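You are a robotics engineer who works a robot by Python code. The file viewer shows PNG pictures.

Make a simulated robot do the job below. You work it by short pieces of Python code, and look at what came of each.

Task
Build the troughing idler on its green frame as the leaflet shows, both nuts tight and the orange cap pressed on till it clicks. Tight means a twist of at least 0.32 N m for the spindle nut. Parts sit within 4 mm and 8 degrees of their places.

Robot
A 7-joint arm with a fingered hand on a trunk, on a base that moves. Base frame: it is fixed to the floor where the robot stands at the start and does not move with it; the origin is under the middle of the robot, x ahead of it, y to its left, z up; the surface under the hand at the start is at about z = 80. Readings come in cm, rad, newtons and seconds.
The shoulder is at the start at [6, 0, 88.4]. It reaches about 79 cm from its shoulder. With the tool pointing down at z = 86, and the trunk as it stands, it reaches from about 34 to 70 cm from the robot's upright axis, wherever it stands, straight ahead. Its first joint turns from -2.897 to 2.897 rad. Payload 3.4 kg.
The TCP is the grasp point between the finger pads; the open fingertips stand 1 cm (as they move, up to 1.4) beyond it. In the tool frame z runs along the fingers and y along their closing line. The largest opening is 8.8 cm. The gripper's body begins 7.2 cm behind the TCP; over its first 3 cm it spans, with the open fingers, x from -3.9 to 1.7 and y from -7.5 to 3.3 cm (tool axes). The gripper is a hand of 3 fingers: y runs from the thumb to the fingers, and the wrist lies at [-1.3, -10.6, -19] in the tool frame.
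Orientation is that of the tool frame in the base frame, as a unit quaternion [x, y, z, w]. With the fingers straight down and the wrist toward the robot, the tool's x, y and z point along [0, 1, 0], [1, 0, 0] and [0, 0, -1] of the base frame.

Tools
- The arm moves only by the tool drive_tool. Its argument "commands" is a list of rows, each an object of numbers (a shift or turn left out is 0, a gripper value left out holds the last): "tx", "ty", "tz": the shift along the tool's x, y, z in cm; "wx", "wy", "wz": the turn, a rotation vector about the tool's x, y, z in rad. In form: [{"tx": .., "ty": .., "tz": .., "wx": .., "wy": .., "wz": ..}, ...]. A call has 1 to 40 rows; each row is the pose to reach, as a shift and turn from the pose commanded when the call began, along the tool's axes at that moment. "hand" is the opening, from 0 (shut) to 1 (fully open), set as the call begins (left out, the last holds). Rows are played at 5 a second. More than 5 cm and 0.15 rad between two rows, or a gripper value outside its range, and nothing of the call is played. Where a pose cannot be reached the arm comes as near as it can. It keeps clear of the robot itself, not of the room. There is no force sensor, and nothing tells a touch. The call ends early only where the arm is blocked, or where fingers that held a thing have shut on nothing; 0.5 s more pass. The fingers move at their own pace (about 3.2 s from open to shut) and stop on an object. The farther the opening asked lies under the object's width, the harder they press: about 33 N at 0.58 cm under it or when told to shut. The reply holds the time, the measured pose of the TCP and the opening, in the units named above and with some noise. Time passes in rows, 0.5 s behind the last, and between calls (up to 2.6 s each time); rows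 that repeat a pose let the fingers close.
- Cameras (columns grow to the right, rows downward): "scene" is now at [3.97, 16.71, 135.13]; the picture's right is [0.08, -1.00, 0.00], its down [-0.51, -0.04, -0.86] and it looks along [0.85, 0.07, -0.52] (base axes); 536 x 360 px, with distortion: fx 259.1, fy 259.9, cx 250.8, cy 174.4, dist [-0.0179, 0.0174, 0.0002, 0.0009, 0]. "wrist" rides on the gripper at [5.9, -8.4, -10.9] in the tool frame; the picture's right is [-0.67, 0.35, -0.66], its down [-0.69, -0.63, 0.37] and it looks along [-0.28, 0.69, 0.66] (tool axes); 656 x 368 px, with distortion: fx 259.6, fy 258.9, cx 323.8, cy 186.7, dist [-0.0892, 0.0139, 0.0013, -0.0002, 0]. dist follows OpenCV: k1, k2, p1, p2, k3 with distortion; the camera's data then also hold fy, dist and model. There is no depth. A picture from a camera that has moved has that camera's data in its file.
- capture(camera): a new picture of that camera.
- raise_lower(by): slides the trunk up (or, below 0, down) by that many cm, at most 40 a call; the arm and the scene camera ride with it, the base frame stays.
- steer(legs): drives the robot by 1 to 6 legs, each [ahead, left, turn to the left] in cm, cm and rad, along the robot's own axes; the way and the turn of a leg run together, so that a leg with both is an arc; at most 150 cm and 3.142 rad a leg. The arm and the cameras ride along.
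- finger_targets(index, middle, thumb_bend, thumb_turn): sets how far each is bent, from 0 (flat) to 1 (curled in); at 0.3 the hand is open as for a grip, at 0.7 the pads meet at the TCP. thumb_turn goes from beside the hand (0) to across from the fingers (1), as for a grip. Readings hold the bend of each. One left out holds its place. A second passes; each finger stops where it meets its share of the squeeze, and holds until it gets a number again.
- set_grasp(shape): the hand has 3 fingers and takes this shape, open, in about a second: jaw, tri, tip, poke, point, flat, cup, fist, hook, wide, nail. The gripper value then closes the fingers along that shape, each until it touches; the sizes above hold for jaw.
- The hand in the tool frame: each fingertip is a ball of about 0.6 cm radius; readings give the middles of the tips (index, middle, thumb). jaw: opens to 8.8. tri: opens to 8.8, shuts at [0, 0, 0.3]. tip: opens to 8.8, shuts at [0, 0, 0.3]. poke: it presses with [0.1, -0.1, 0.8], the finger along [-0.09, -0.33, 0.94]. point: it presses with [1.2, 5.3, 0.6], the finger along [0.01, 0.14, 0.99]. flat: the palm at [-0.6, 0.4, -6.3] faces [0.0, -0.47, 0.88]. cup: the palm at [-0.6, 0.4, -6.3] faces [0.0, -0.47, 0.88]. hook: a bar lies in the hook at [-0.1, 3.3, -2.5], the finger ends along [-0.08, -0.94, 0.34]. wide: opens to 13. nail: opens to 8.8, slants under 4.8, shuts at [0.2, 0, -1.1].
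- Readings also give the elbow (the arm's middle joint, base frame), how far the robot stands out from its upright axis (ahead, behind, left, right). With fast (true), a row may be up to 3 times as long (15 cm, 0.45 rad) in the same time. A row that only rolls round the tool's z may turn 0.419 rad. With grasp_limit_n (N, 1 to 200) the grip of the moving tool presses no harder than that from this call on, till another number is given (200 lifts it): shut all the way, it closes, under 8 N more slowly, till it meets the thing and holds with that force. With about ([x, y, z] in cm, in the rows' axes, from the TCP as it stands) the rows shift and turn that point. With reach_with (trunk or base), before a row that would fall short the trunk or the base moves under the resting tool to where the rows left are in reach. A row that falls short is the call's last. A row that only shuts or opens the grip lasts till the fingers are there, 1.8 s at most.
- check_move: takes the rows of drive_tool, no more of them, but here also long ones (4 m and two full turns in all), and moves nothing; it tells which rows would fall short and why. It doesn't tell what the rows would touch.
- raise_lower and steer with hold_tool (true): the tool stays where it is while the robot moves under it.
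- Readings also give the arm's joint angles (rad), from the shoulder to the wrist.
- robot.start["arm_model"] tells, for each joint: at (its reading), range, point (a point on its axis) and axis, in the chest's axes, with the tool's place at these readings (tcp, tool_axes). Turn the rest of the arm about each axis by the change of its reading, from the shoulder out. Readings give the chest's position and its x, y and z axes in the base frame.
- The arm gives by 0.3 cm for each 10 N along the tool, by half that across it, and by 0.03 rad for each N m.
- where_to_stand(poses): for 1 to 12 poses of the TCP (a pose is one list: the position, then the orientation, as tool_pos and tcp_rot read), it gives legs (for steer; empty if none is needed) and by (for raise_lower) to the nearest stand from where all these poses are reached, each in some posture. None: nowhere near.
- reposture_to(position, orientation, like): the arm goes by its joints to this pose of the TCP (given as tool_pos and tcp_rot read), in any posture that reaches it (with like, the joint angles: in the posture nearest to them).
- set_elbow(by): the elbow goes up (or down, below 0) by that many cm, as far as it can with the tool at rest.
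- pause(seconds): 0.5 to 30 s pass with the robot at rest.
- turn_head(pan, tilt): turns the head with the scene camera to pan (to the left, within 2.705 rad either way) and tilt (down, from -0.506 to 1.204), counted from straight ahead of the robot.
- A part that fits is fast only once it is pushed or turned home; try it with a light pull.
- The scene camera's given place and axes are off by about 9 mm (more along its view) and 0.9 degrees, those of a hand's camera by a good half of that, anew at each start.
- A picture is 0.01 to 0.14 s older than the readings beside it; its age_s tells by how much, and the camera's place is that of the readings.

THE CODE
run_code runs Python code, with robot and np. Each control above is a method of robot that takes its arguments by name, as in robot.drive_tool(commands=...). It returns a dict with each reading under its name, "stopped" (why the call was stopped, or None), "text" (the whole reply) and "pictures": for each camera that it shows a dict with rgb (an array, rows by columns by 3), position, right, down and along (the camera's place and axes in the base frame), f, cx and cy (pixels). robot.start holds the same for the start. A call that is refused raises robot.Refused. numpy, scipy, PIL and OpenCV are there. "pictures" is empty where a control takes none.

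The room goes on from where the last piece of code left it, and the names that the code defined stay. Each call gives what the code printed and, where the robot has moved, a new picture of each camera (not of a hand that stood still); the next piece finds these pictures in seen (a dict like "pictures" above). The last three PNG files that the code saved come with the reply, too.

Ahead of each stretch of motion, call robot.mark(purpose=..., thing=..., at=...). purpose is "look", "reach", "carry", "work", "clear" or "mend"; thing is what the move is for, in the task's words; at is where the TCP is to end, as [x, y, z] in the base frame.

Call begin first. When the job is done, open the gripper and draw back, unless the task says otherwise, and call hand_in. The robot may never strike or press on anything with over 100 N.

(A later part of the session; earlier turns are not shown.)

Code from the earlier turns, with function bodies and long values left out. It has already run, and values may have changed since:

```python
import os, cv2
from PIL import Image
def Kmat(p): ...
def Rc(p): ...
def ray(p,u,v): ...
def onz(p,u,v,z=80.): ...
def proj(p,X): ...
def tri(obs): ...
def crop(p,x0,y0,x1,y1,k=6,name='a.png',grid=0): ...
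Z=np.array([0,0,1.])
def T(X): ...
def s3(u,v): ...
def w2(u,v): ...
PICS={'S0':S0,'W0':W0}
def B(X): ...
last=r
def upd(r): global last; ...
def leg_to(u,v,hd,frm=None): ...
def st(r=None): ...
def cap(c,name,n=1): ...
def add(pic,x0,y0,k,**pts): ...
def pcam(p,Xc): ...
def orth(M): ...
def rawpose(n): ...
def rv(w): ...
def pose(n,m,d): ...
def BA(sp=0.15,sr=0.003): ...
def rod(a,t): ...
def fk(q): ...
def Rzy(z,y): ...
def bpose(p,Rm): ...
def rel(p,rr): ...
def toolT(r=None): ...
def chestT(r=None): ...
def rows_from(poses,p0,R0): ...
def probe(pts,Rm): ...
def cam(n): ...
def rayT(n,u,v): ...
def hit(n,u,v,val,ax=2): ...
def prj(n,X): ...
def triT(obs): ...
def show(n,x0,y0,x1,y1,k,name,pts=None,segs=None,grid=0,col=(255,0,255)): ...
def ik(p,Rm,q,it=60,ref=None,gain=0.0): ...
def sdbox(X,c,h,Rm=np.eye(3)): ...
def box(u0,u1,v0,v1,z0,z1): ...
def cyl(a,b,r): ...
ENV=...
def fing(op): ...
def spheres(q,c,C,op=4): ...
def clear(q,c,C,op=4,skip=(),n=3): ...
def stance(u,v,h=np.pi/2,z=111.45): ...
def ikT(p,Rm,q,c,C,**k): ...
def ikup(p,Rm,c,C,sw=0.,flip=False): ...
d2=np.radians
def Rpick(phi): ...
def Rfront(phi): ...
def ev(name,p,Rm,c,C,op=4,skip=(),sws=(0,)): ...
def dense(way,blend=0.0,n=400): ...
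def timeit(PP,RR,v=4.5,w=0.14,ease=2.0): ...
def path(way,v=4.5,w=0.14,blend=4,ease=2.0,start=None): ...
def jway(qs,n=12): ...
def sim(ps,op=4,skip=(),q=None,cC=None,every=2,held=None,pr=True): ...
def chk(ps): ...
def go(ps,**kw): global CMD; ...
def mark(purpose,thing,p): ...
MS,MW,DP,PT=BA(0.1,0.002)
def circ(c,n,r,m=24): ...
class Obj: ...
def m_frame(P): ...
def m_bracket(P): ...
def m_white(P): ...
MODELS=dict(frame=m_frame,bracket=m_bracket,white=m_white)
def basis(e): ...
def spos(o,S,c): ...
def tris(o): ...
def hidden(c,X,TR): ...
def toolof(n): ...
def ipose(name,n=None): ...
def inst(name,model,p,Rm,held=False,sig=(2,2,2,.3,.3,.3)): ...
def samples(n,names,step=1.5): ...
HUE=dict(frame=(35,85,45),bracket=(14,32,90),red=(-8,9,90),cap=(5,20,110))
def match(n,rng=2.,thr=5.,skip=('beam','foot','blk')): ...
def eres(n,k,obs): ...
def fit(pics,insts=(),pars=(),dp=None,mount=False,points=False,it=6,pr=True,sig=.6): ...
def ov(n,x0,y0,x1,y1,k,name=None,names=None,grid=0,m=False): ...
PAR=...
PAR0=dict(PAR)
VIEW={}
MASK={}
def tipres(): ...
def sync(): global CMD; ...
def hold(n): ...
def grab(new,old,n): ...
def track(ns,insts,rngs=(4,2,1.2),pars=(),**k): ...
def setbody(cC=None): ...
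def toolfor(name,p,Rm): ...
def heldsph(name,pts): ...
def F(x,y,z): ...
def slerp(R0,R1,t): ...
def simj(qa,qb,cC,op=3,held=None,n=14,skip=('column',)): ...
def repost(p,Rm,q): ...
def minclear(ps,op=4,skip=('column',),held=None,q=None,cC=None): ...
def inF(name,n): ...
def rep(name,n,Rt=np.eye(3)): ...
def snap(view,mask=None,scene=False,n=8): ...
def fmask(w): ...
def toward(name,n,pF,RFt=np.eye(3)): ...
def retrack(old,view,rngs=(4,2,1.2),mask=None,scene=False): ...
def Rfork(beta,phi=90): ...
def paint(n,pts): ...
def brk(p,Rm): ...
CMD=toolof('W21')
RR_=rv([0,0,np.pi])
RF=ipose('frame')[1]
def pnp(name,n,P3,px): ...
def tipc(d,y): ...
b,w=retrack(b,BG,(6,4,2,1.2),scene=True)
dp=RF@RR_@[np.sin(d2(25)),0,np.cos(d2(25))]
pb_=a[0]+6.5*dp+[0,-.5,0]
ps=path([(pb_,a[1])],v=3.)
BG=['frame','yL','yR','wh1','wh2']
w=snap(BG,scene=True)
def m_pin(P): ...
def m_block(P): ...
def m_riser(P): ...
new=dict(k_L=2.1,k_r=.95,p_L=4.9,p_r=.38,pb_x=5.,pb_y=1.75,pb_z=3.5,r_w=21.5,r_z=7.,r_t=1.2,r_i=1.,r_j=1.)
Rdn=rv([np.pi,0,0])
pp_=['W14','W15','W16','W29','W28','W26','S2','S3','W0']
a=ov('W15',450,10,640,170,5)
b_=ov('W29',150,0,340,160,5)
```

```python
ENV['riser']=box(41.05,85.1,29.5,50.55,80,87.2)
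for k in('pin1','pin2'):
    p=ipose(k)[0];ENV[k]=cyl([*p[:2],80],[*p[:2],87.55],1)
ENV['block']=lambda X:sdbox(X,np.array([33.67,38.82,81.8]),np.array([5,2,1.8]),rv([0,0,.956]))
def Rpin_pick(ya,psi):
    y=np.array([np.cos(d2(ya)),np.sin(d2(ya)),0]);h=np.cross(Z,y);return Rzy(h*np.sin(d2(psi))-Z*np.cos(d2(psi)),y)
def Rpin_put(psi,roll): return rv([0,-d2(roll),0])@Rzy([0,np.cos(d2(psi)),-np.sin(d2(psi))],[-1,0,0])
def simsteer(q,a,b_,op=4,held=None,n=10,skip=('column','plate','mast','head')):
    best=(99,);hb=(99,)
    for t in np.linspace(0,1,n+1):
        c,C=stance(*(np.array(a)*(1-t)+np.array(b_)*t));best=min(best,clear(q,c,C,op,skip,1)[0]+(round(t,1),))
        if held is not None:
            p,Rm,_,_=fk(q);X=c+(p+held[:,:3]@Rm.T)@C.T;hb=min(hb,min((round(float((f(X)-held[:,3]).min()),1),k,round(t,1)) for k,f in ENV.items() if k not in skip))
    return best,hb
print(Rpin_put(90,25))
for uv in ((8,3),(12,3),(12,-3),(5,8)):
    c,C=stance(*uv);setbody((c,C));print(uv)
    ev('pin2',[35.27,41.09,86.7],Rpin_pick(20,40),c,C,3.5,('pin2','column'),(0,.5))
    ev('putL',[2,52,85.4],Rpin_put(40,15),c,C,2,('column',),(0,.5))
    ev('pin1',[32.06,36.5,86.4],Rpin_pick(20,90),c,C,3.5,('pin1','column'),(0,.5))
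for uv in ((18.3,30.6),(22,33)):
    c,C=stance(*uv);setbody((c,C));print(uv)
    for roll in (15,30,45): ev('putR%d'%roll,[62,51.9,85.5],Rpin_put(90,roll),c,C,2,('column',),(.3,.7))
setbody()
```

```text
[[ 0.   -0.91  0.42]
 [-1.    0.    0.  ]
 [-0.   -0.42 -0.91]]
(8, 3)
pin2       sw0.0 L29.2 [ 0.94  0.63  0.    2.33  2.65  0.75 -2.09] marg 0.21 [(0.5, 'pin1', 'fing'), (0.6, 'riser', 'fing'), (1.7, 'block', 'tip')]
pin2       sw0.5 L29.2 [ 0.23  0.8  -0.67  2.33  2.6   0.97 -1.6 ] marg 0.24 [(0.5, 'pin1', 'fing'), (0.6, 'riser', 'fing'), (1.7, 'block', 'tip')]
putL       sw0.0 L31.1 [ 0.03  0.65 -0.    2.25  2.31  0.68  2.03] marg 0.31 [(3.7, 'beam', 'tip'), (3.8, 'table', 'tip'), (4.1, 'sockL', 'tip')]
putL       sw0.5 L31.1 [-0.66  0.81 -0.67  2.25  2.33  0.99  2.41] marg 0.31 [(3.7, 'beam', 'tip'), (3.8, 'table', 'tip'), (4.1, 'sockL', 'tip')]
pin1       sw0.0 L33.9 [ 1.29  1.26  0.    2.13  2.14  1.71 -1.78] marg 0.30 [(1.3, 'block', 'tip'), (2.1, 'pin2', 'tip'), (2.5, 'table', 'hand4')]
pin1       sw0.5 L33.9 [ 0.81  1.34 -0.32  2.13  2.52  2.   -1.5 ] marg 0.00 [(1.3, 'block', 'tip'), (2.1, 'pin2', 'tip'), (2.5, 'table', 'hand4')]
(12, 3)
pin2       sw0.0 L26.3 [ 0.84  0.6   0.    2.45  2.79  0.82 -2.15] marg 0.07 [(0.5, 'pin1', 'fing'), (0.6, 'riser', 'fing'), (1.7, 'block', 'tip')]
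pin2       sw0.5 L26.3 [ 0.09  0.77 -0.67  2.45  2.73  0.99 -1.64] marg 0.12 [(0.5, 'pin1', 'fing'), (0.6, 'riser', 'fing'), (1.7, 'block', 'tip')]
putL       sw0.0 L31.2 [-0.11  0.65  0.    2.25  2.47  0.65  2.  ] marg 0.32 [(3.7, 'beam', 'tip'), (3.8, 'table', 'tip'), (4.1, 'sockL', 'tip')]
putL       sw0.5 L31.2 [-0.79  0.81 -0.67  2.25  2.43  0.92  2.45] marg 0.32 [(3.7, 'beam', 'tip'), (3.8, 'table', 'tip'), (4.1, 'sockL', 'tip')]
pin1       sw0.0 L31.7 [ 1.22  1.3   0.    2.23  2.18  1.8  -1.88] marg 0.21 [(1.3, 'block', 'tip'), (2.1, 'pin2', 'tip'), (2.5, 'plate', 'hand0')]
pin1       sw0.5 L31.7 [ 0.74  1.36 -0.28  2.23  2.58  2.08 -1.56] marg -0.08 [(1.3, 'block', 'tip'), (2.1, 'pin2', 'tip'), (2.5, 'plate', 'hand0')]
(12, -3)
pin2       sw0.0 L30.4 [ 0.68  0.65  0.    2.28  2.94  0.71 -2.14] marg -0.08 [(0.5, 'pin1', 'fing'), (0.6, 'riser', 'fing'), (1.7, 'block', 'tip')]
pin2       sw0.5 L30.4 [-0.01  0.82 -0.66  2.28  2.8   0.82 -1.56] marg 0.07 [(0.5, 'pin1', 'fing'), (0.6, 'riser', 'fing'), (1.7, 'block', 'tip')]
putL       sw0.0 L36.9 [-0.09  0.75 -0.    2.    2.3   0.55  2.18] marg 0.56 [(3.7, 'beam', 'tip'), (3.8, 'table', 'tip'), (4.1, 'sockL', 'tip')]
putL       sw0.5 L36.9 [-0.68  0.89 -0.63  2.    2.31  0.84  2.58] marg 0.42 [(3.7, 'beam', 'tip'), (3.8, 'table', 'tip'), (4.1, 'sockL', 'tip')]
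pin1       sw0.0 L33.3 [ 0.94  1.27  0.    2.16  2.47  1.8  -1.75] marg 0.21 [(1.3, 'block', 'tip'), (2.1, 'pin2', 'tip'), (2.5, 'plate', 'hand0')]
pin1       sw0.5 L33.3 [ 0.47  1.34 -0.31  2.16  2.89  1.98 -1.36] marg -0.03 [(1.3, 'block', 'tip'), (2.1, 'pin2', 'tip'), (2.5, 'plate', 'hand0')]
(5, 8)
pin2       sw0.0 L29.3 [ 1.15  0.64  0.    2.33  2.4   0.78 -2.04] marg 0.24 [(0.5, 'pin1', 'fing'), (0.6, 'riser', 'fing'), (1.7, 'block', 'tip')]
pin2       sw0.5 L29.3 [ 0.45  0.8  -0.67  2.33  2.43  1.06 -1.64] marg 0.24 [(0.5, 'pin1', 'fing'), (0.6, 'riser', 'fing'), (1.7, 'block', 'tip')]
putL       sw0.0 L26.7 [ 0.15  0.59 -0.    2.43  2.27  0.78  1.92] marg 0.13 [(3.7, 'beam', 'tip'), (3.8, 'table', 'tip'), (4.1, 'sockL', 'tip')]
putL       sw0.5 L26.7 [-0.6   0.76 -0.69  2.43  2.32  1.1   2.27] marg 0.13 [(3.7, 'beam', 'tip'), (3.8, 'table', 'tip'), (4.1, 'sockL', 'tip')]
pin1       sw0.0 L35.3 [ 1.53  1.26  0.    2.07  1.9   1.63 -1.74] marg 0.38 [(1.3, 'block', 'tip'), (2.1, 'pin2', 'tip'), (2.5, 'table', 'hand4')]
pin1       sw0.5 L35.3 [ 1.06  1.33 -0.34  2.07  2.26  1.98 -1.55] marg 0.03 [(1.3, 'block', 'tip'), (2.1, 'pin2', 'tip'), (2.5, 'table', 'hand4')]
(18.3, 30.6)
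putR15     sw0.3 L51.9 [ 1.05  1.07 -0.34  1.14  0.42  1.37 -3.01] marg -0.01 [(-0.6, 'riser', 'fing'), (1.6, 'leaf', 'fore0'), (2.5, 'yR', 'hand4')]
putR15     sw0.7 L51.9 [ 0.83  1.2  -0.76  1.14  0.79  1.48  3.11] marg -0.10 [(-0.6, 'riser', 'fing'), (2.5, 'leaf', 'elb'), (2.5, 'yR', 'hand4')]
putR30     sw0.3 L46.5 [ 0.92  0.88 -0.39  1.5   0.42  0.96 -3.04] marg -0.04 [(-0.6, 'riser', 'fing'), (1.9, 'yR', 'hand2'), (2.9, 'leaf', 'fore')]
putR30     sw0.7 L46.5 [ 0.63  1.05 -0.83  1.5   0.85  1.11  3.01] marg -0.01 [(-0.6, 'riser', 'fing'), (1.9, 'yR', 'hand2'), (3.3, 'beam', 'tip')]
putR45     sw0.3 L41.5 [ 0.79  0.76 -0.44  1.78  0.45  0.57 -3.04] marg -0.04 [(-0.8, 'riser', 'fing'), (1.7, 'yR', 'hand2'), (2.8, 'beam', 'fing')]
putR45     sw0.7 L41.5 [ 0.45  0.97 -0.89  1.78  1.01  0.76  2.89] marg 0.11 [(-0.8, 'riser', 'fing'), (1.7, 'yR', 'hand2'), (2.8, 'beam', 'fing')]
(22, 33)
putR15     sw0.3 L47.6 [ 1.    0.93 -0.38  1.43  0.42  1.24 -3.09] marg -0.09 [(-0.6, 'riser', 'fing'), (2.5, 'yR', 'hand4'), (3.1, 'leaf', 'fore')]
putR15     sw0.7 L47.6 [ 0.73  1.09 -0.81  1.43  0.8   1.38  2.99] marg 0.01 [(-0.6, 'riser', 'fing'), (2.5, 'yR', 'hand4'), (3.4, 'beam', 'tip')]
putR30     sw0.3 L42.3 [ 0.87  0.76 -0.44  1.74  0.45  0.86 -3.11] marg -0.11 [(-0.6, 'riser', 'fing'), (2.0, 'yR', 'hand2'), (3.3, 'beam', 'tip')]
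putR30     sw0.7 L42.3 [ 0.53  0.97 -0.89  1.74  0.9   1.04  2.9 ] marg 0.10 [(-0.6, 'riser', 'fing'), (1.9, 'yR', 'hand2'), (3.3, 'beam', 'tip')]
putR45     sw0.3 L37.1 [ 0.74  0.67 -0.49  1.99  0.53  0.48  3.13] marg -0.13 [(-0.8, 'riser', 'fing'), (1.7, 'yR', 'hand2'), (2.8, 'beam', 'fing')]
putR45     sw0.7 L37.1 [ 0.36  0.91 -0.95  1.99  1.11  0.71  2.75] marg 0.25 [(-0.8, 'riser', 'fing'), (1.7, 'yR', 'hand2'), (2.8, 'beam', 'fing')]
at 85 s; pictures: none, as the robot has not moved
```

```python
ST=(7,1);cC=stance(*ST);Rp=Rpin_pick(15,35);gp=ipose('pin2')[0]+[0,0,1.0]-Rp@[0,0,.3]
q2,L=ikup(gp+[-4,1,15],Rp,*cC,sw=.3,flip=True);print(q2,L)
q1=np.array(last['joint angles']);simj(q1,q2,chestT(),3.7,n=12)
print(simsteer(q2,(18.3,30.6),ST,8.8))
```

```text
[-0.84  0.29 -1.59  2.41 -1.04 -0.3   2.05] 27.262951990460856
0.00 [ 57.19  59.5  100.35] z [ 0.42 -0.23 -0.88] y [-0.9   0.03 -0.44] [(2.6, 'yR', 'tip'), (5.2, 'spR', 'hand4')] 
0.08 [ 58.01  57.48 101.71] z [ 0.51 -0.48 -0.72] y [-0.72  0.22 -0.66] [(2.0, 'yR', 'tip'), (5.0, 'spR', 'hand5')] 
0.17 [ 58.56  56.03 103.34] z [ 0.51 -0.66 -0.55] y [-0.44  0.35 -0.83] [(2.7, 'yR', 'tip'), (4.9, 'spR', 'hand5')] 
0.25 [ 58.91  55.23 104.86] z [ 0.47 -0.76 -0.44] y [-0.1   0.45 -0.89] [(3.9, 'yR', 'fing'), (5.2, 'spR', 'hand5')] 
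0.33 [ 59.18  55.09 106.03] z [ 0.41 -0.81 -0.41] y [ 0.23  0.53 -0.82] [(4.8, 'yR', 'fing'), (5.9, 'spR', 'hand5')] 
0.42 [ 59.38  55.66 106.76] z [ 0.38 -0.8  -0.46] y [ 0.49  0.59 -0.63] [(6.1, 'spR', 'fing'), (6.1, 'yR', 'fing')] 
0.50 [ 59.41  56.97 107.03] z [ 0.38 -0.74 -0.56] y [ 0.67  0.64 -0.39] [(6.3, 'spR', 'fing'), (7.2, 'yR', 'tip')] 
0.58 [ 59.03  58.98 106.86] z [ 0.39 -0.6  -0.69] y [ 0.76  0.64 -0.13] [(6.3, 'spR', 'fing'), (7.6, 'yR', 'tip')] 
0.67 [ 57.94  61.58 106.3 ] z [ 0.4  -0.4  -0.82] y [0.8 0.6 0.1] [(5.5, 'spR', 'fing'), (7.7, 'yR', 'tip')] 
0.75 [ 55.86  64.51 105.39] z [ 0.37 -0.15 -0.92] y [0.82 0.51 0.24] [(2.8, 'spR', 'tip'), (7.8, 'yR', 'tip')] 
0.83 [ 52.61  67.41 104.24] z [ 0.26  0.12 -0.96] y [0.87 0.41 0.28] [(1.8, 'spR', 'tip'), (9.4, 'yR', 'tip')] 
0.92 [ 48.18  69.87 102.96] z [ 0.08  0.36 -0.93] y [0.93 0.32 0.2 ] [(4.5, 'spR', 'fing'), (9.0, 'leaf', 'hand0')] 
1.00 [ 42.74  71.5  101.69] z [-0.15  0.55 -0.82] y [ 0.97  0.26 -0.  ] [(8.1, 'leaf', 'hand0'), (8.6, 'spR', 'fing')] 
((3.5, 'leaf', 'fing', np.float64(0.9)), (99,))
at 85 s; pictures: none, as the robot has not moved
```

```python
ST=(6,-3);cC=stance(*ST)
q2,L=ikup(gp+[-4,1,12],Rp,*cC,sw=.15,flip=True);print(q2,L)
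c,C=chestT();pt_,Rt_=c+C@fk(q2)[0],C@fk(q2)[1];print(pt_)
psA=path([([50,60,103],slerp(CMD[1],Rpick(0),.25)),([36,72,104],rv([0,0,-.5])@Rpick(0))]);qa=sim(psA,3.7,('column',),every=3);chk(psA)
simj(qa,q2,chestT(),3.7,n=10)
print(simsteer(q2,(18.3,30.6),ST,8.8))
setbody(cC);c,C=cC;sim(path([(gp+[0,0,5],Rp),(gp,Rp)],start=(c+C@fk(q2)[0],C@fk(q2)[1])),3.5,('column','pin2'),q2,cC);setbody()
```

```text
[ 0.05  0.26 -0.62  2.27 -0.4  -0.23  1.38] 30.618971837226585
[43.74 75.5  98.69]
0 [ 55.81  59.47 100.69] [ 0.44  0.78 -0.83  1.33  0.52  1.53 -2.63] e0.0 dq0.07 [(3.0, 'yR', 'tip'), (5.9, 'spR', 'hand4')] 
3 [ 49.31  60.65 103.02] [ 0.26  0.54 -0.91  1.61  0.63  1.44 -2.3 ] e0.0 dq0.12 [(6.8, 'leaf', 'cam'), (8.7, 'yR', 'tip')] 
6 [ 45.81  63.6  103.3 ] [ 0.09  0.4  -0.98  1.79  0.74  1.24 -1.94] e0.0 dq0.12 [(8.1, 'leaf', 'cam'), (10.7, 'spR', 'tip')] 
9 [ 42.34  66.56 103.55] [-0.17  0.21 -1.08  1.99  0.74  0.93 -1.53] e0.0 dq0.15 [(11.1, 'mast', 'sh'), (11.6, 'leaf', 'cam')] 
12 [ 38.88  69.53 103.79] [-0.45 -0.06 -1.11  2.17  0.38  0.51 -0.79] e0.0 dq0.32 [(11.1, 'mast', 'sh'), (13.1, 'leaf', 'hand0')] 
15 [ 36.  72. 104.] [-0.22 -0.11 -0.68  2.25 -0.25  0.34  0.22] e0.0 dq0.23 [(11.1, 'mast', 'sh'), (13.3, 'head', 'elb')] 
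every row is in reach
0.00 [ 36.  72. 104.] z [-0.  0. -1.] y [ 0.48  0.88 -0.  ] [(11.1, 'mast', 'sh'), (13.3, 'head', 'elb')] 
0.10 [ 36.88  72.55 103.48] z [-0.02  0.05 -1.  ] y [0.56 0.83 0.03] [(11.1, 'mast', 'sh'), (13.6, 'head', 'elb')] 
0.20 [ 37.75  73.06 102.96] z [-0.04  0.1  -0.99] y [0.63 0.77 0.05] [(11.1, 'mast', 'sh'), (13.9, 'head', 'elb')] 
0.30 [ 38.6   73.54 102.44] z [-0.06  0.15 -0.99] y [0.7  0.71 0.06] [(11.1, 'mast', 'sh'), (14.3, 'head', 'elb')] 
0.40 [ 39.43  73.98 101.92] z [-0.08  0.2  -0.98] y [0.76 0.65 0.07] [(11.1, 'mast', 'sh'), (13.8, 'spR', 'fing')] 
0.50 [ 40.23  74.36 101.4 ] z [-0.09  0.26 -0.96] y [0.81 0.59 0.08] [(11.1, 'mast', 'sh'), (12.9, 'spR', 'fing')] 
0.60 [ 41.    74.7  100.87] z [-0.11  0.32 -0.94] y [0.85 0.52 0.08] [(11.1, 'mast', 'sh'), (11.8, 'spR', 'fing')] 
0.70 [ 41.74  74.99 100.34] z [-0.12  0.38 -0.92] y [0.89 0.45 0.07] [(10.8, 'spR', 'fing'), (11.1, 'mast', 'sh')] 
0.80 [42.45 75.22 99.8 ] z [-0.13  0.44 -0.89] y [0.92 0.39 0.05] [(9.9, 'spR', 'fing'), (11.1, 'mast', 'sh')] 
0.90 [43.12 75.39 99.25] z [-0.14  0.5  -0.86] y [0.95 0.32 0.03] [(9.0, 'spR', 'fing'), (11.1, 'mast', 'sh')] 
1.00 [43.74 75.5  98.69] z [-0.15  0.55 -0.82] y [ 0.97  0.26 -0.  ] [(8.3, 'spR', 'fing'), (10.7, 'postR', 'fing')] 
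((4.1, 'leaf', 'fing', np.float64(0.9)), (99,))
0 [32.38 41.67 96.92] [ 0.12  0.34 -0.58  2.26 -0.44 -0.3   1.42] e0.0 dq0.08 [(4.3, 'leaf', 'fing'), (9.3, 'pin1', 'tip')] 
2 [35.31 40.93 88.94] [ 0.25  0.67 -0.53  2.16 -0.43 -0.55  1.47] e0.0 dq0.17 [(2.0, 'leaf', 'hand5'), (2.4, 'riser', 'fing')] 
3 [35.31 40.93 86.78] [ 0.25  0.76 -0.52  2.14 -0.38 -0.6   1.46] e0.0 dq0.08 [(0.8, 'pin1', 'fing'), (0.8, 'riser', 'fing')]
at 85 s; pictures: scene, wrist
```

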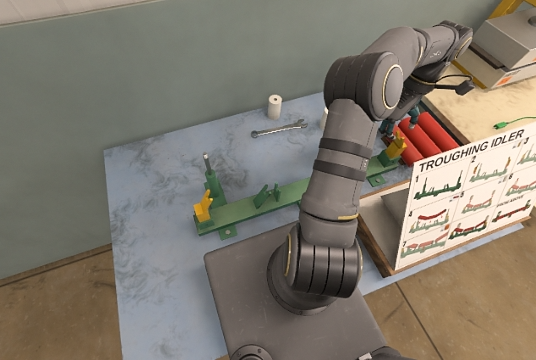

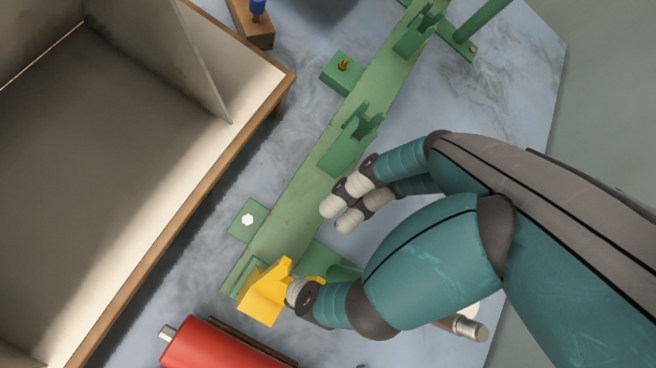

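```python
psB=path([([50,60,103],slerp(CMD[1],Rpick(0),.25)),([39,72,103],rv([0,0,-.5])@Rpick(0)),(pt_,Rt_)]);m=minclear(psB[2:],3.7);print(m,q2);chk(psB)
mark('reach','blue pin',gp)
if np.abs(m['q']-q2).max()<.5 and m['arm'][0]>3:
    go(psB)
else:
    print('two steps');go(psA)
if np.abs(np.array(last['joint angles'])-q2).max()>.5:
    simj(np.array(last['joint angles']),q2,chestT(),3.7,n=5)
```

```text
{'arm': (6.8, 'leaf', 'cam', 0), 'held': (99,), 'e': np.float64(0.01), 'dq': np.float64(0.51), 'q': array([-0.23,  0.34, -0.91,  2.27,  2.48,  0.27, -1.43])} [ 0.05  0.26 -0.62  2.27 -0.4  -0.23  1.38]
every row is in reach
two steps
!! ["joints allow a turn about the tool's z of: [0.0, 0.0]"]
stop None | tcpT [ 35.95  72.01 104.32] open 3.72 | robotT [18.31 30.61] 1.569 chest z 111.3 | q [-0.236, -0.11, -0.702, 2.243, -0.234, 0.344, 0.208] t 89.5
  err [-0.05  0.01  0.32] deg [ 0.   -0.    0.19] elbow [ 21.04  36.89 137.54] tips [[0.42, 2.5, 0.39], [-0.86, 2.39, 0.18], [-0.01, -2.49, 0.21]]
0.00 [ 36.15  72.05 104.17] z [-0.  0. -1.] y [ 0.48  0.88 -0.  ] [(11.1, 'mast', 'sh'), (13.4, 'head', 'elb')] 
0.20 [ 37.91  73.1  103.11] z [-0.04  0.1  -0.99] y [0.63 0.77 0.05] [(11.1, 'mast', 'sh'), (13.9, 'head', 'elb')] 
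0.40 [ 39.59  74.   102.05] z [-0.08  0.2  -0.98] y [0.76 0.65 0.08] [(11.1, 'mast', 'sh'), (13.7, 'spR', 'fing')] 
0.60 [ 41.13  74.72 100.96] z [-0.1   0.32 -0.94] y [0.85 0.52 0.08] [(11.1, 'mast', 'sh'), (11.7, 'spR', 'fing')] 
0.80 [42.53 75.22 99.83] z [-0.13  0.44 -0.89] y [0.92 0.39 0.06] [(9.8, 'spR', 'fing'), (11.1, 'mast', 'sh')] 
1.00 [43.76 75.49 98.66] z [-0.15  0.55 -0.82] y [0.97 0.26 0.  ] [(8.3, 'spR', 'fing'), (10.6, 'postR', 'fing')]
at 90 s; pictures: scene, wrist
```

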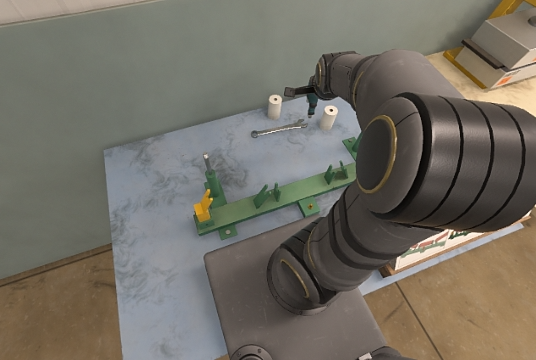

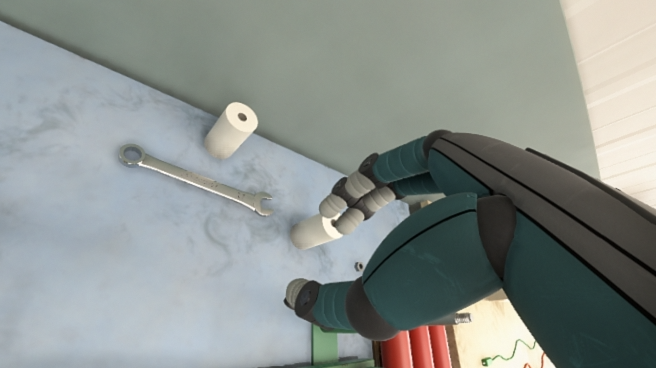

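```python
w=snap(BG)
repost(pt_,Rt_,q2)
upd(robot.set_grasp(shape='tip'));print(last['text'])
cl=simsteer(np.array(last['joint angles']),(18.3,30.6),ST,8.8);print(cl)
if cl[0][0]>3:
    upd(robot.steer(legs=[leg_to(*ST,np.pi/2)]));st();sync();setbody()
    BP=BG+['pin1','pin2','block','riser'];w=snap(BP,scene=True);crop(PICS[w],0,0,656,368,2,'a.png')
```

```text
stop None | tcpT [43.72 75.46 98.82] open 3.72 | robotT [18.31 30.61] 1.569 chest z 111.25 | q [0.072, 0.26, -0.592, 2.264, -0.419, -0.218, 1.386] t 91.2
clock: 92.1
tool_pos: [82.97, 26.82, 98.81]
tcp_rot: [0.812, 0.501, 0.255, -0.158]
opening: 7.83
shape: tip
bend: [0.31, 0.9, 0.33, 0.98]
fingertips: [[0.1, 4.94, 0.25], [-0.78, -0.28, -3.54], [0.02, -5.04, 0.11]]
joint angles: [0.068, 0.26, -0.593, 2.264, -0.415, -0.218, 1.382]
elbow: [46.2, 19.85, 135.97]
trunk travel left (down, up): [-58.7, 0.3]
robot x, y, heading: [34.09, 10.49, 0.836]
stands out: [47.2, 26.5, 27.5, 30.7]
chest position: [34.19, 10.3, 111.25]
chest axes: [[0.6681, 0.744, 0.0004], [-0.744, 0.6681, -0.0002], [-0.0005, -0.0001, 1.0]]
head pan, tilt: [-0.349, 1.051]
((4.1, 'leaf', 'fing', np.float64(0.9)), (99,))
stop None | tcpT [31.68 41.68 98.72] open 8.26 | robotT [ 6.   -3.78] 1.577 chest z 111.33 | q [0.068, 0.262, -0.593, 2.262, -0.414, -0.218, 1.382] t 94.5
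at 94 s; pictures: scene, wrist, a.png
```

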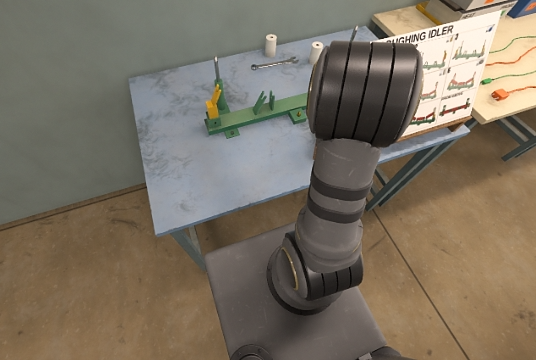

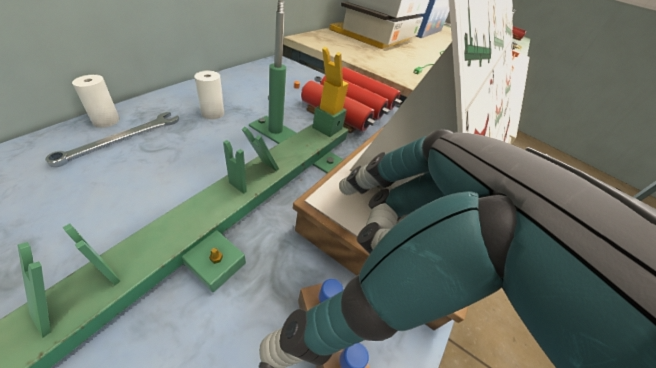

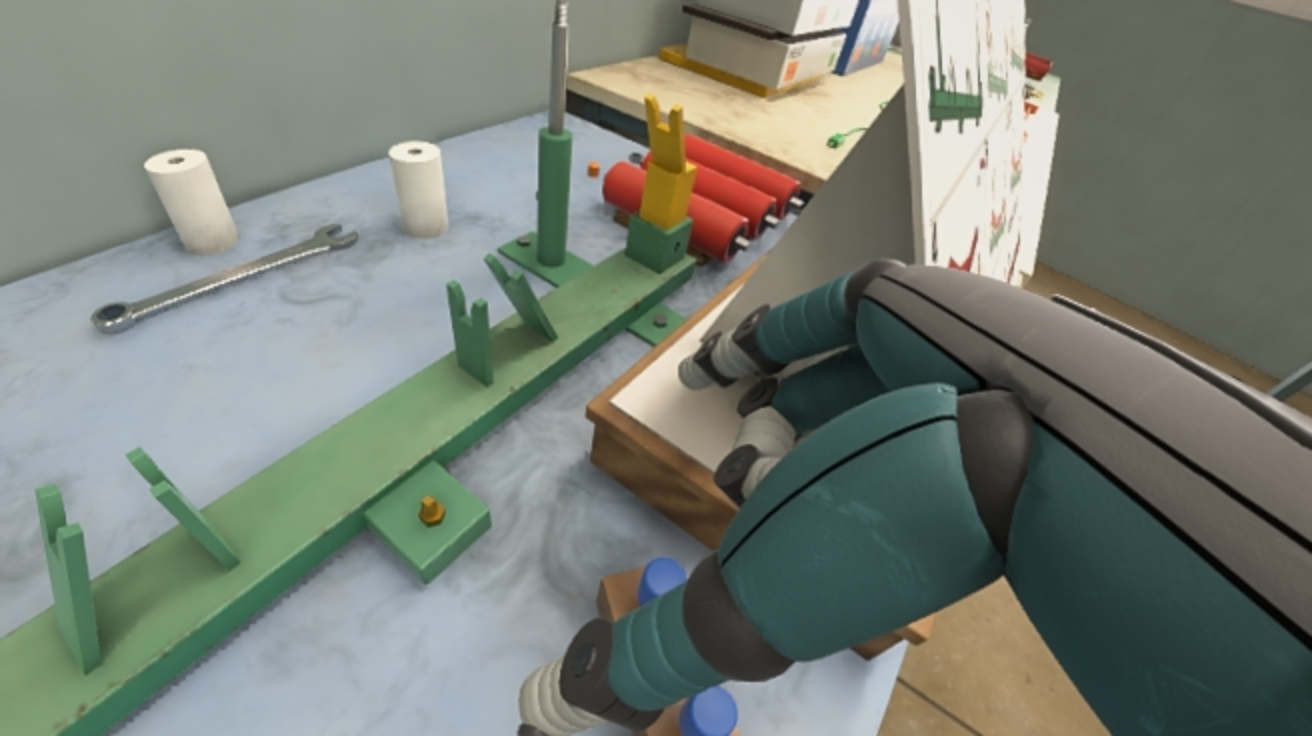

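```python
def fmask(w):
    pt,Rt=toolof(w);t=np.array(last['fingertips']);out=[];c=cam(w)[0]
    for k,anchor in((0,[(424,133),(440,180)]),(1,[(424,160),(440,195)]),(2,[(365,262),(400,345)])):
        if k==1 and t[1][2]<-2.5: out.append([(354,230),(368,190),(430,170),(440,200),(370,258)]);continue
        a=pt+Rt@t[k];b=pt+Rt@(t[k]*[1,.8,1]+([0,1.3,-1.3] if k<2 else [0,-1.3,-1.5]));b2=pt+Rt@(t[k]*[1,.6,1]+([.2,2.5,-2.8] if k<2 else [0,-1.9,-2.8]))
        P=np.r_[prj(w,circ(a,a-c,.72)),prj(w,circ(b,b-c,.85)),prj(w,circ(b2,b2-c,.9)),anchor];out.append(cv2.convexHull(P.astype(np.int32))[:,0].tolist())
    return out
MASK[w]=fmask(w);track([w],[]);print(DP[w]);CMD=toolof(w)
gp=ipose('pin2')[0]+[0,0,1.15]-Rp@[0,0,.3]
ps=path([(gp+[-.3,0,3.5],Rp)],v=1.1,ease=3);print(len(ps));go(ps,hand=0.40)
w=snap(BP);track([w],[]);print(DP[w]);ov(w,180,130,460,368,4,'a.png');
```

```text
W31/frame n710 0.16; W31/yR n113 0.29; W31/wh1 n96 0.24; W31/wh2 n93 0.15; W31/pin2 n22 0.31; W31/block n36 0.20; W31/riser n57 0.73;
[-0.03 -0.08  0.07 -0.    0.   -0.  ]
11
!! ["joints allow a turn about the tool's z of: [3.142, -5.76]"]
stop None | tcpT [34.79 41.06 90.44] open 3.6 | robotT [ 6.01 -3.76] 1.577 chest z 111.33 | q [0.234, 0.599, -0.515, 2.185, -0.408, -0.489, 1.435] t 97.4
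  err [-0.22  0.13  0.01] deg [-0.04  0.01 -0.02] elbow [ 12.25  18.6  131.28] tips [[0.01, 2.3, 0.33], [-0.84, -0.25, -4.03], [0.03, -2.33, 0.18]]
W32/frame n491 0.18; W32/yR n79 0.34; W32/wh1 n100 0.33; W32/wh2 n89 0.12; W32/pin1 n31 0.48; W32/pin2 n22 0.29; W32/block n81 0.23; W32/riser n54 0.81;
[0.09 0.09 0.08 0.   0.   0.  ]
at 97 s; pictures: scene, wrist, a.png
```

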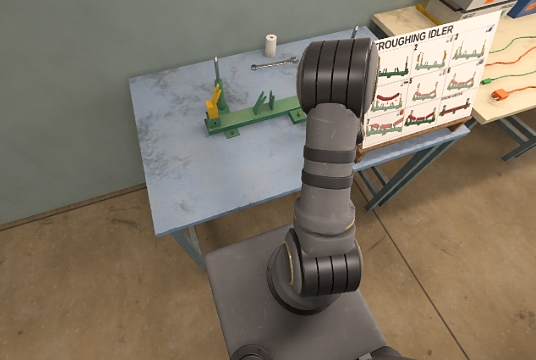

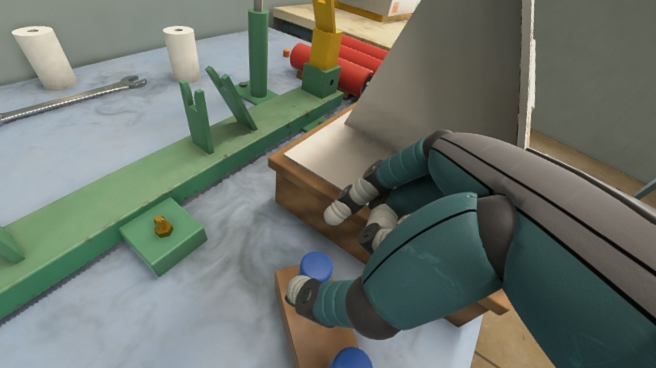

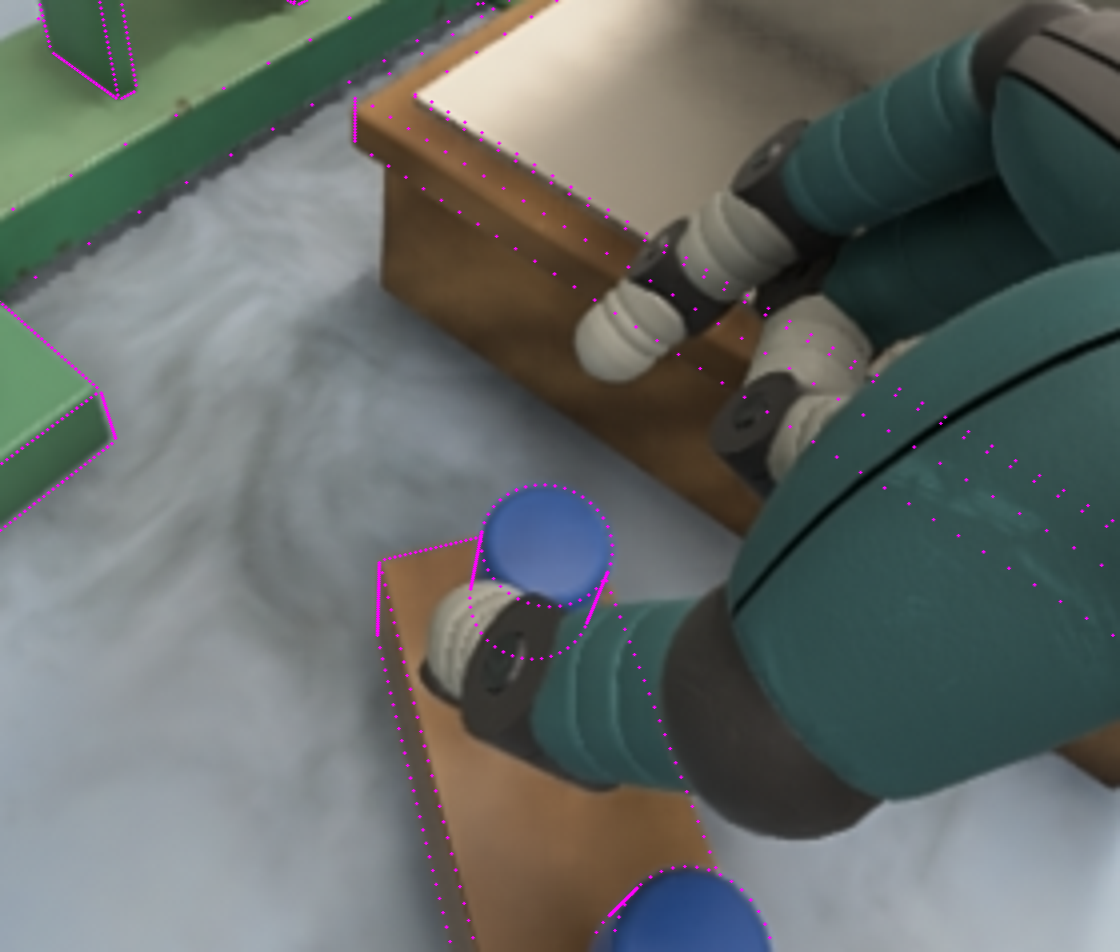

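```python
def aim(w,p,Rm):
    "commanded pose that puts the real tool at p,Rm, from picture w (taken at the present command)"
    pt,Rt=toolof(w);D=Rm@Rt.T;return np.array(p,float)+(CMD[0]-pt),D@CMD[1]
go(path([aim(w,gp,Rp)],v=1.3))
w=snap(BP);track([w],[]);pt,Rt=toolof(w);print('knob centre in tool',Rt.T@(ipose('pin2')[0]+[0,0,1.15]-pt));ov(w,240,150,440,340,5,'a.png');
```

```text
!! ["joints allow a turn about the tool's z of: [3.142, -5.934]"]
stop None | tcpT [35.38 41.06 86.87] open 3.6 | robotT [ 6.01 -3.76] 1.577 chest z 111.3 | q [0.244, 0.745, -0.511, 2.131, -0.382, -0.579, 1.456] t 98.7
  err [-0.04  0.08 -0.06] deg [-0.13  0.01  0.37] elbow [ 12.89  21.6  128.46] tips [[0.01, 2.3, 0.33], [-0.84, -0.25, -4.03], [0.03, -2.33, 0.18]]
W33/frame n458 0.19; W33/yR n43 0.26; W33/wh1 n65 0.28; W33/wh2 n80 0.13; W33/pin1 n30 0.37; W33/pin2 n53 0.56; W33/block n89 0.23; W33/riser n57 1.38;
knob centre in tool [-0.02 -0.11  0.28]
at 99 s; pictures: scene, wrist, a.png
```

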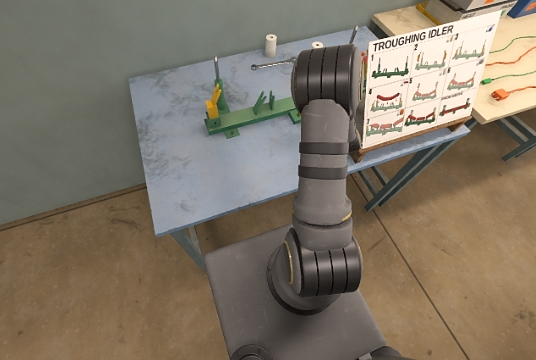

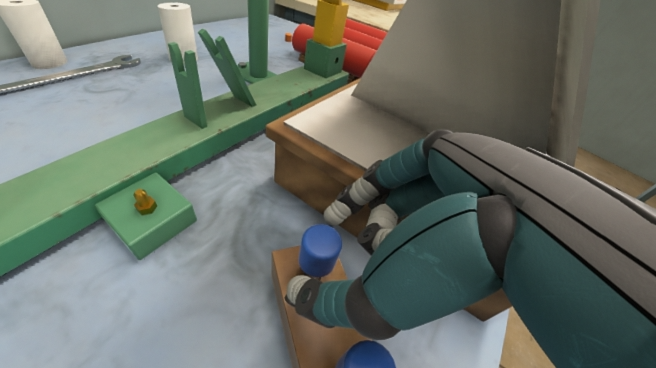

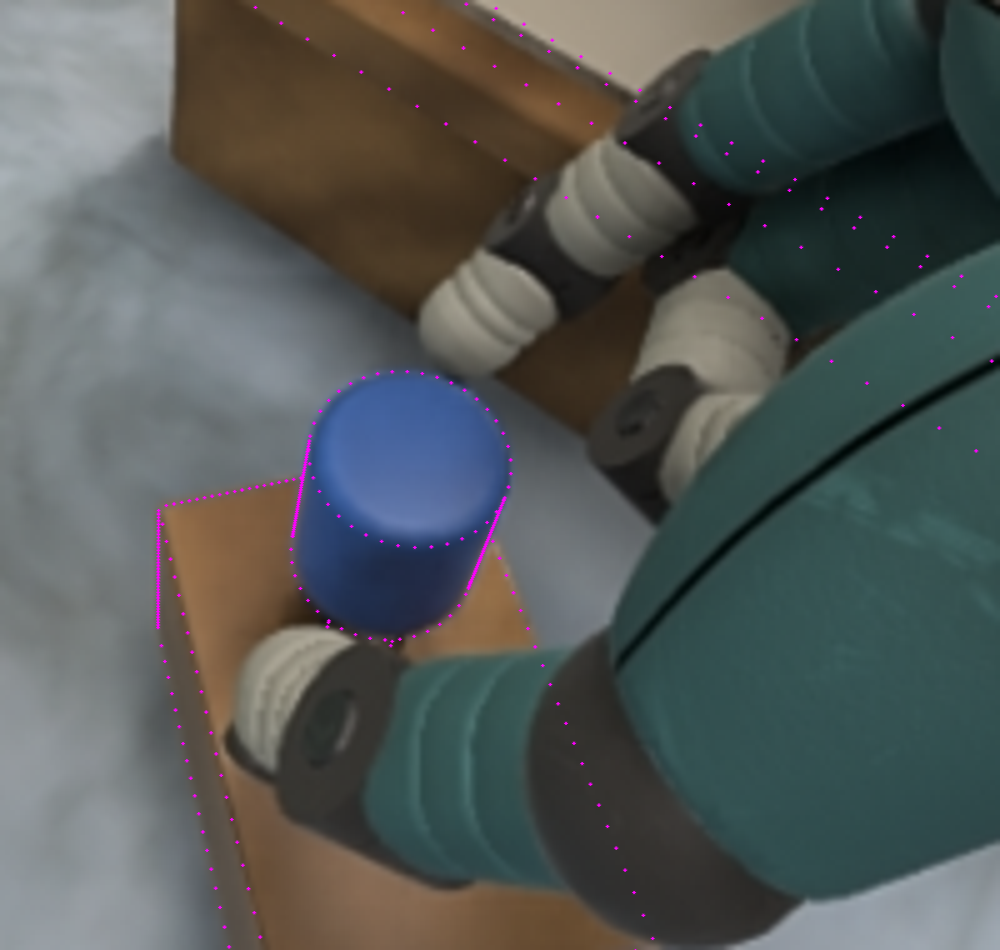

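```python
go(hold(1),hand=0.0,grasp_limit_n=15)
w=snap(BP);grab('p2_a','pin2',w);b='p2_a';BP=[k for k in BP if k!='pin2'];VIEW[w]=[b]+BP;track([w],[b],(5,3,2,1.2));ov(w,240,170,420,340,4,'a.png')
ph,Rh=ipose(b);print('knob centre',ph-1.15*Rh[:,2],'axis',Rh[:,2])
if np.linalg.norm(ph-1.15*Rh[:,2]-[0,0,.3])<.5:
    mark('carry','blue pin',[2,56.5,85.4]);go(path([(CMD[0]+[0,0,5],CMD[1])],v=1.0))
    b,w=retrack(b,BP,(5,3,2,1.2));ov(w,240,170,420,340,6,'b.png');ph,Rh=ipose(b);print('knob centre',ph-1.15*Rh[:,2],'axis',Rh[:,2])
```

```text
!! ["joints allow a turn about the tool's z of: [3.142, -5.934]"]
stop None | tcpT [35.39 41.04 86.87] open 1.58 | robotT [ 6.01 -3.76] 1.577 chest z 111.3 | q [0.244, 0.745, -0.513, 2.131, -0.38, -0.581, 1.456] t 100.7
  err [-0.03  0.06 -0.06] deg [-0.26  0.08  0.24] elbow [ 12.89  21.6  128.46] tips [[0.01, 1.28, 0.3], [-0.72, -0.3, -4.52], [0.15, -1.2, 0.17]]
W34/p2_a n34 0.18; W34/frame n450 0.18; W34/yR n47 0.24; W34/wh1 n70 0.21; W34/wh2 n78 0.11; W34/pin1 n30 0.42; W34/block n94 0.27; W34/riser n51 1.23;
p2_a [-0.82 -0.17  1.21] rot [ 5.38 -0.87  3.73] sd [ 0.04  0.11  0.08  9.99  1.6  14.11]
knob centre [-0.15 -0.03  0.28] axis [-0.58 -0.12  0.81]
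!! ["joints allow a turn about the tool's z of: [3.142, -5.585]"]
stop None | tcpT [35.3  40.99 92.01] open 1.57 | robotT [ 6.01 -3.76] 1.577 chest z 111.3 | q [0.25, 0.546, -0.517, 2.182, -0.48, -0.45, 1.468] t 102.4
  err [-0.12  0.    0.08] deg [-0.05  0.02  0.2 ] elbow [ 12.05  18.01 132.15] tips [[0.01, 1.28, 0.3], [-0.74, -0.19, -4.96], [0.01, -1.31, 0.17]]
W35/p2_35 n62 0.35; W35/frame n532 0.20; W35/yR n121 0.34; W35/wh1 n101 0.25; W35/wh2 n102 0.13; W35/pin1 n10 1.29; W35/block n87 0.37; W35/riser n53 1.10;
p2_35 [-0.78 -0.16  1.2 ] rot [ 1.77  1.21 -1.13] sd [ 0.04  0.05  0.07  7.8   1.71 10.9 ]
knob centre [-0.13 -0.01  0.26] axis [-0.56 -0.13  0.82]
at 102 s; pictures: scene, wrist, a.png, b.png
```

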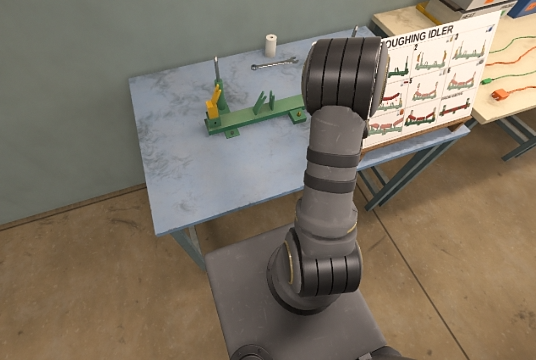

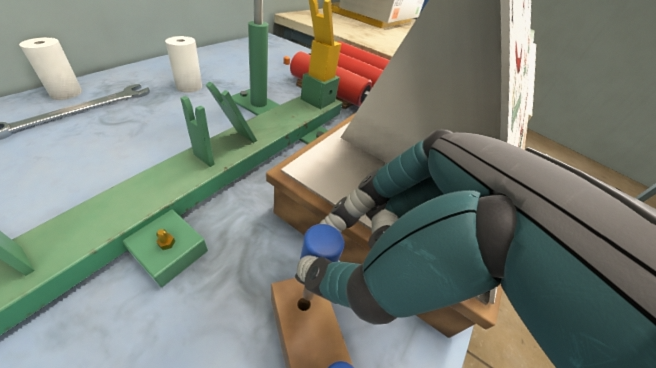

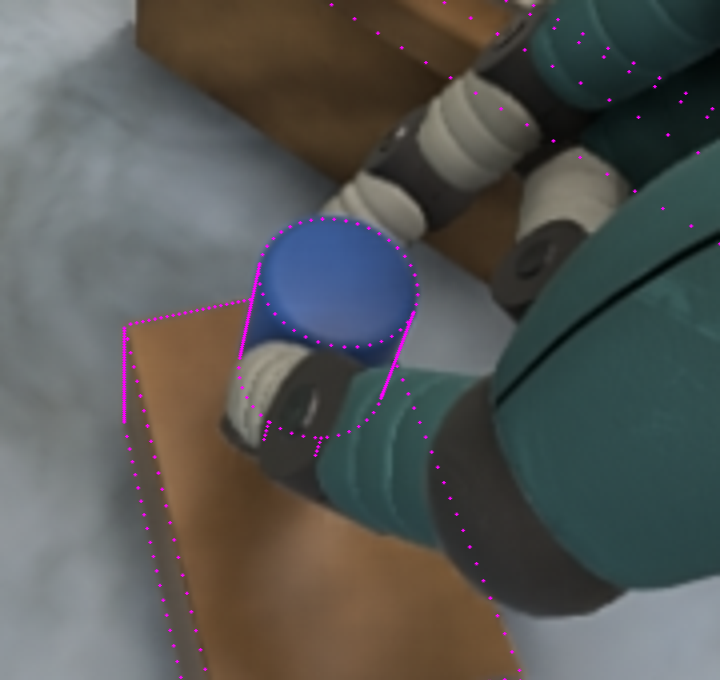

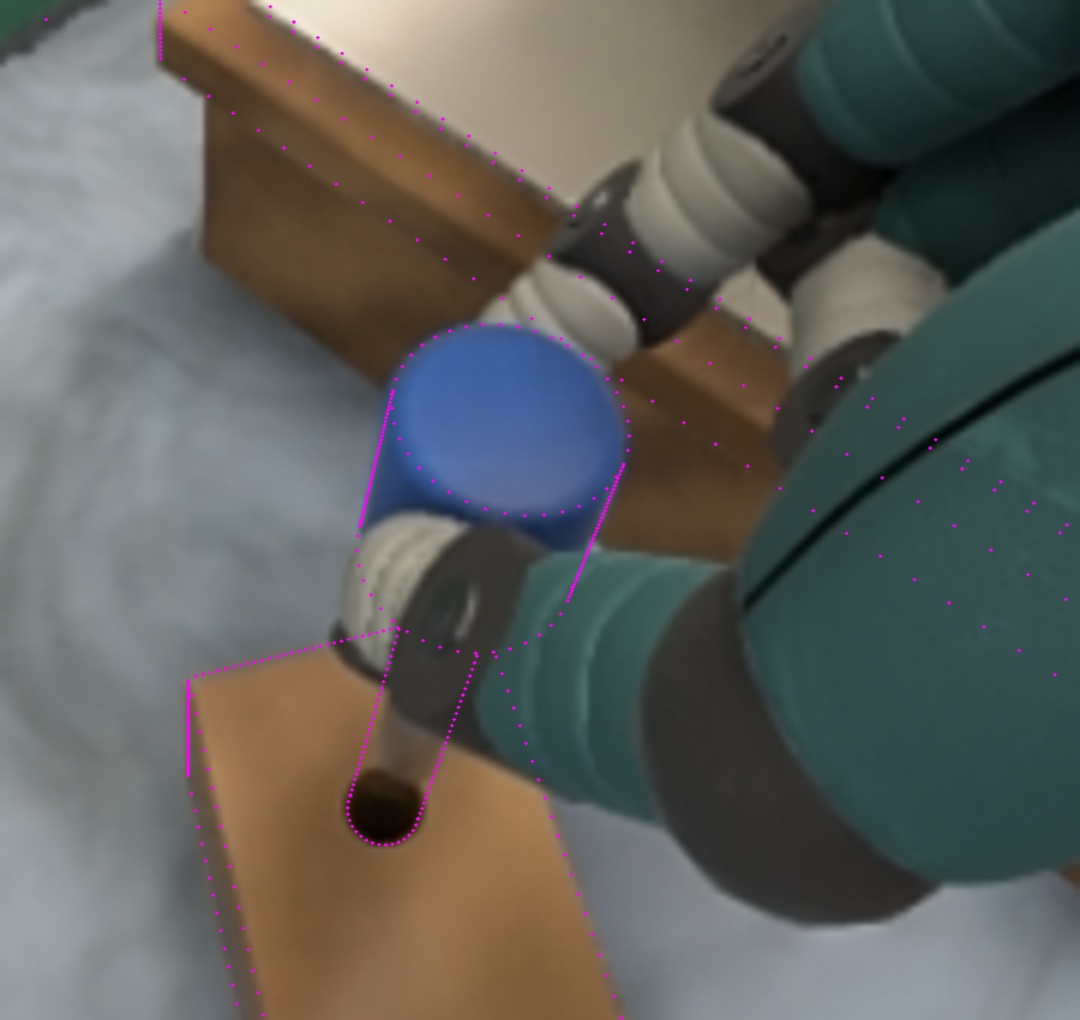

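```python
ENV.pop('pin2');ENV['sockL']=box(-.07,4.05,57.68,61.8,83,87.15);ENV['sockR']=box(59.9,64.05,57.65,61.8,83,87.15);ENV['beam']=box(-1,65,56.75,62.75,80,83)
d_=np.array([-np.sin(d2(35)),-.06,np.cos(d2(35))]);inst('p2_n','pin',np.array([-.1,0,.28])+1.15*d_,Rzy(d_,[0,1,0]),True,sig=(.3,.3,.3,.15,.15,.15));b='p2_n'
PINS=[[0,0,-1,1.3],[0,0,1,.4],[0,0,3,.4],[0,0,4.8,.4]];HP=heldsph(b,PINS)
Re=Rpin_put(35,10);ph,Rh=ipose(b);tip=ph+5*Rh[:,2];pe=F(-30,-2.056-2.0,5.21)-Re@tip
q1=np.array(last['joint angles']);qa=ikT(CMD[0]+[-5,0,3],CMD[1],q1,*chestT())[0];q2=ikup(pe+[0,-1,3],Re,*chestT(),sw=-.1,flip=True)[0];print(q2)
ps=path(jway([q1,qa,q2])+[(pe,Re)],w=.13);sim(ps,2,('column',),held=HP);chk(ps+[(pe+[0,7,0],Re)])
```

```text
[ 0.27  0.64  0.16  2.19 -0.99 -0.71 -1.08]
0 [33.59 41.06 93.23] [ 0.16  0.48 -0.56  2.24 -0.4  -0.42  1.41] e0.0 dq0.09 [(3.5, 'leaf', 'fing'), (5.7, 'pin1', 'tip')] (3.0, 'block')
2 [28.72 41.63 93.93] [-0.03  0.4  -0.63  2.32 -0.35 -0.39  1.22] e0.0 dq0.07 [(6.7, 'pin1', 'tip'), (8.3, 'leaf', 'hand5')] (4.1, 'pin1')
4 [26.68 42.31 92.75] [-0.07  0.44 -0.64  2.31 -0.44 -0.43  1.09] e0.0 dq0.06 [(7.2, 'pin1', 'tip'), (9.2, 'block', 'tip')] (4.9, 'block')
6 [24.67 42.9  91.62] [-0.12  0.48 -0.65  2.3  -0.52 -0.48  0.96] e0.0 dq0.07 [(8.4, 'pin1', 'tip'), (9.7, 'block', 'tip')] (5.4, 'table')
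8 [22.67 43.43 90.58] [-0.17  0.52 -0.66  2.28 -0.59 -0.53  0.83] e0.0 dq0.07 [(9.4, 'table', 'tip'), (9.8, 'nip', 'tip')] (4.7, 'table')
10 [20.66 43.96 89.63] [-0.23  0.57 -0.68  2.27 -0.65 -0.59  0.68] e0.0 dq0.07 [(8.4, 'table', 'tip'), (10.3, 'nip', 'tip')] (4.2, 'table')
12 [18.6  44.5  88.81] [-0.28  0.61 -0.69  2.26 -0.71 -0.65  0.53] e0.0 dq0.08 [(7.6, 'table', 'tip'), (10.1, 'forkL', 'fing')] (3.9, 'table')
14 [16.46 45.08 88.14] [-0.34  0.65 -0.71  2.25 -0.75 -0.72  0.36] e0.0 dq0.08 [(7.0, 'table', 'tip'), (9.5, 'forkL', 'fing')] (3.8, 'table')
16 [14.2  45.7  87.63] [-0.39  0.69 -0.72  2.24 -0.78 -0.79  0.19] e0.0 dq0.09 [(6.6, 'table', 'tip'), (9.8, 'beam', 'tip')] (3.9, 'table')
18 [11.77 46.35 87.33] [-0.45  0.73 -0.73  2.23 -0.8  -0.87  0.02] e0.0 dq0.09 [(6.3, 'table', 'tip'), (9.2, 'beam', 'tip')] (4.2, 'table')
20 [ 9.15 46.99 87.24] [-0.5   0.77 -0.74  2.22 -0.82 -0.95 -0.17] e0.0 dq0.09 [(6.1, 'table', 'tip'), (8.8, 'beam', 'tip')] (4.8, 'table')
22 [ 6.33 47.57 87.42] [-0.56  0.8  -0.75  2.21 -0.83 -1.03 -0.36] e0.0 dq0.10 [(6.2, 'table', 'tip'), (8.3, 'sockL', 'tip')] (4.3, 'beam')
24 [ 3.31 48.05 87.87] [-0.61  0.83 -0.76  2.2  -0.84 -1.11 -0.56] e0.0 dq0.10 [(6.5, 'table', 'tip'), (8.1, 'sockL', 'tip')] (3.1, 'sockL')
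26 [ 1.6  49.29 85.24] [-0.59  0.97 -0.71  2.11 -0.78 -1.17 -0.69] e0.0 dq0.08 [(3.8, 'table', 'tip'), (6.5, 'beam', 'tip')] (1.8, 'sockL')
every row is in reach
at 102 s; pictures: scene, wrist
```

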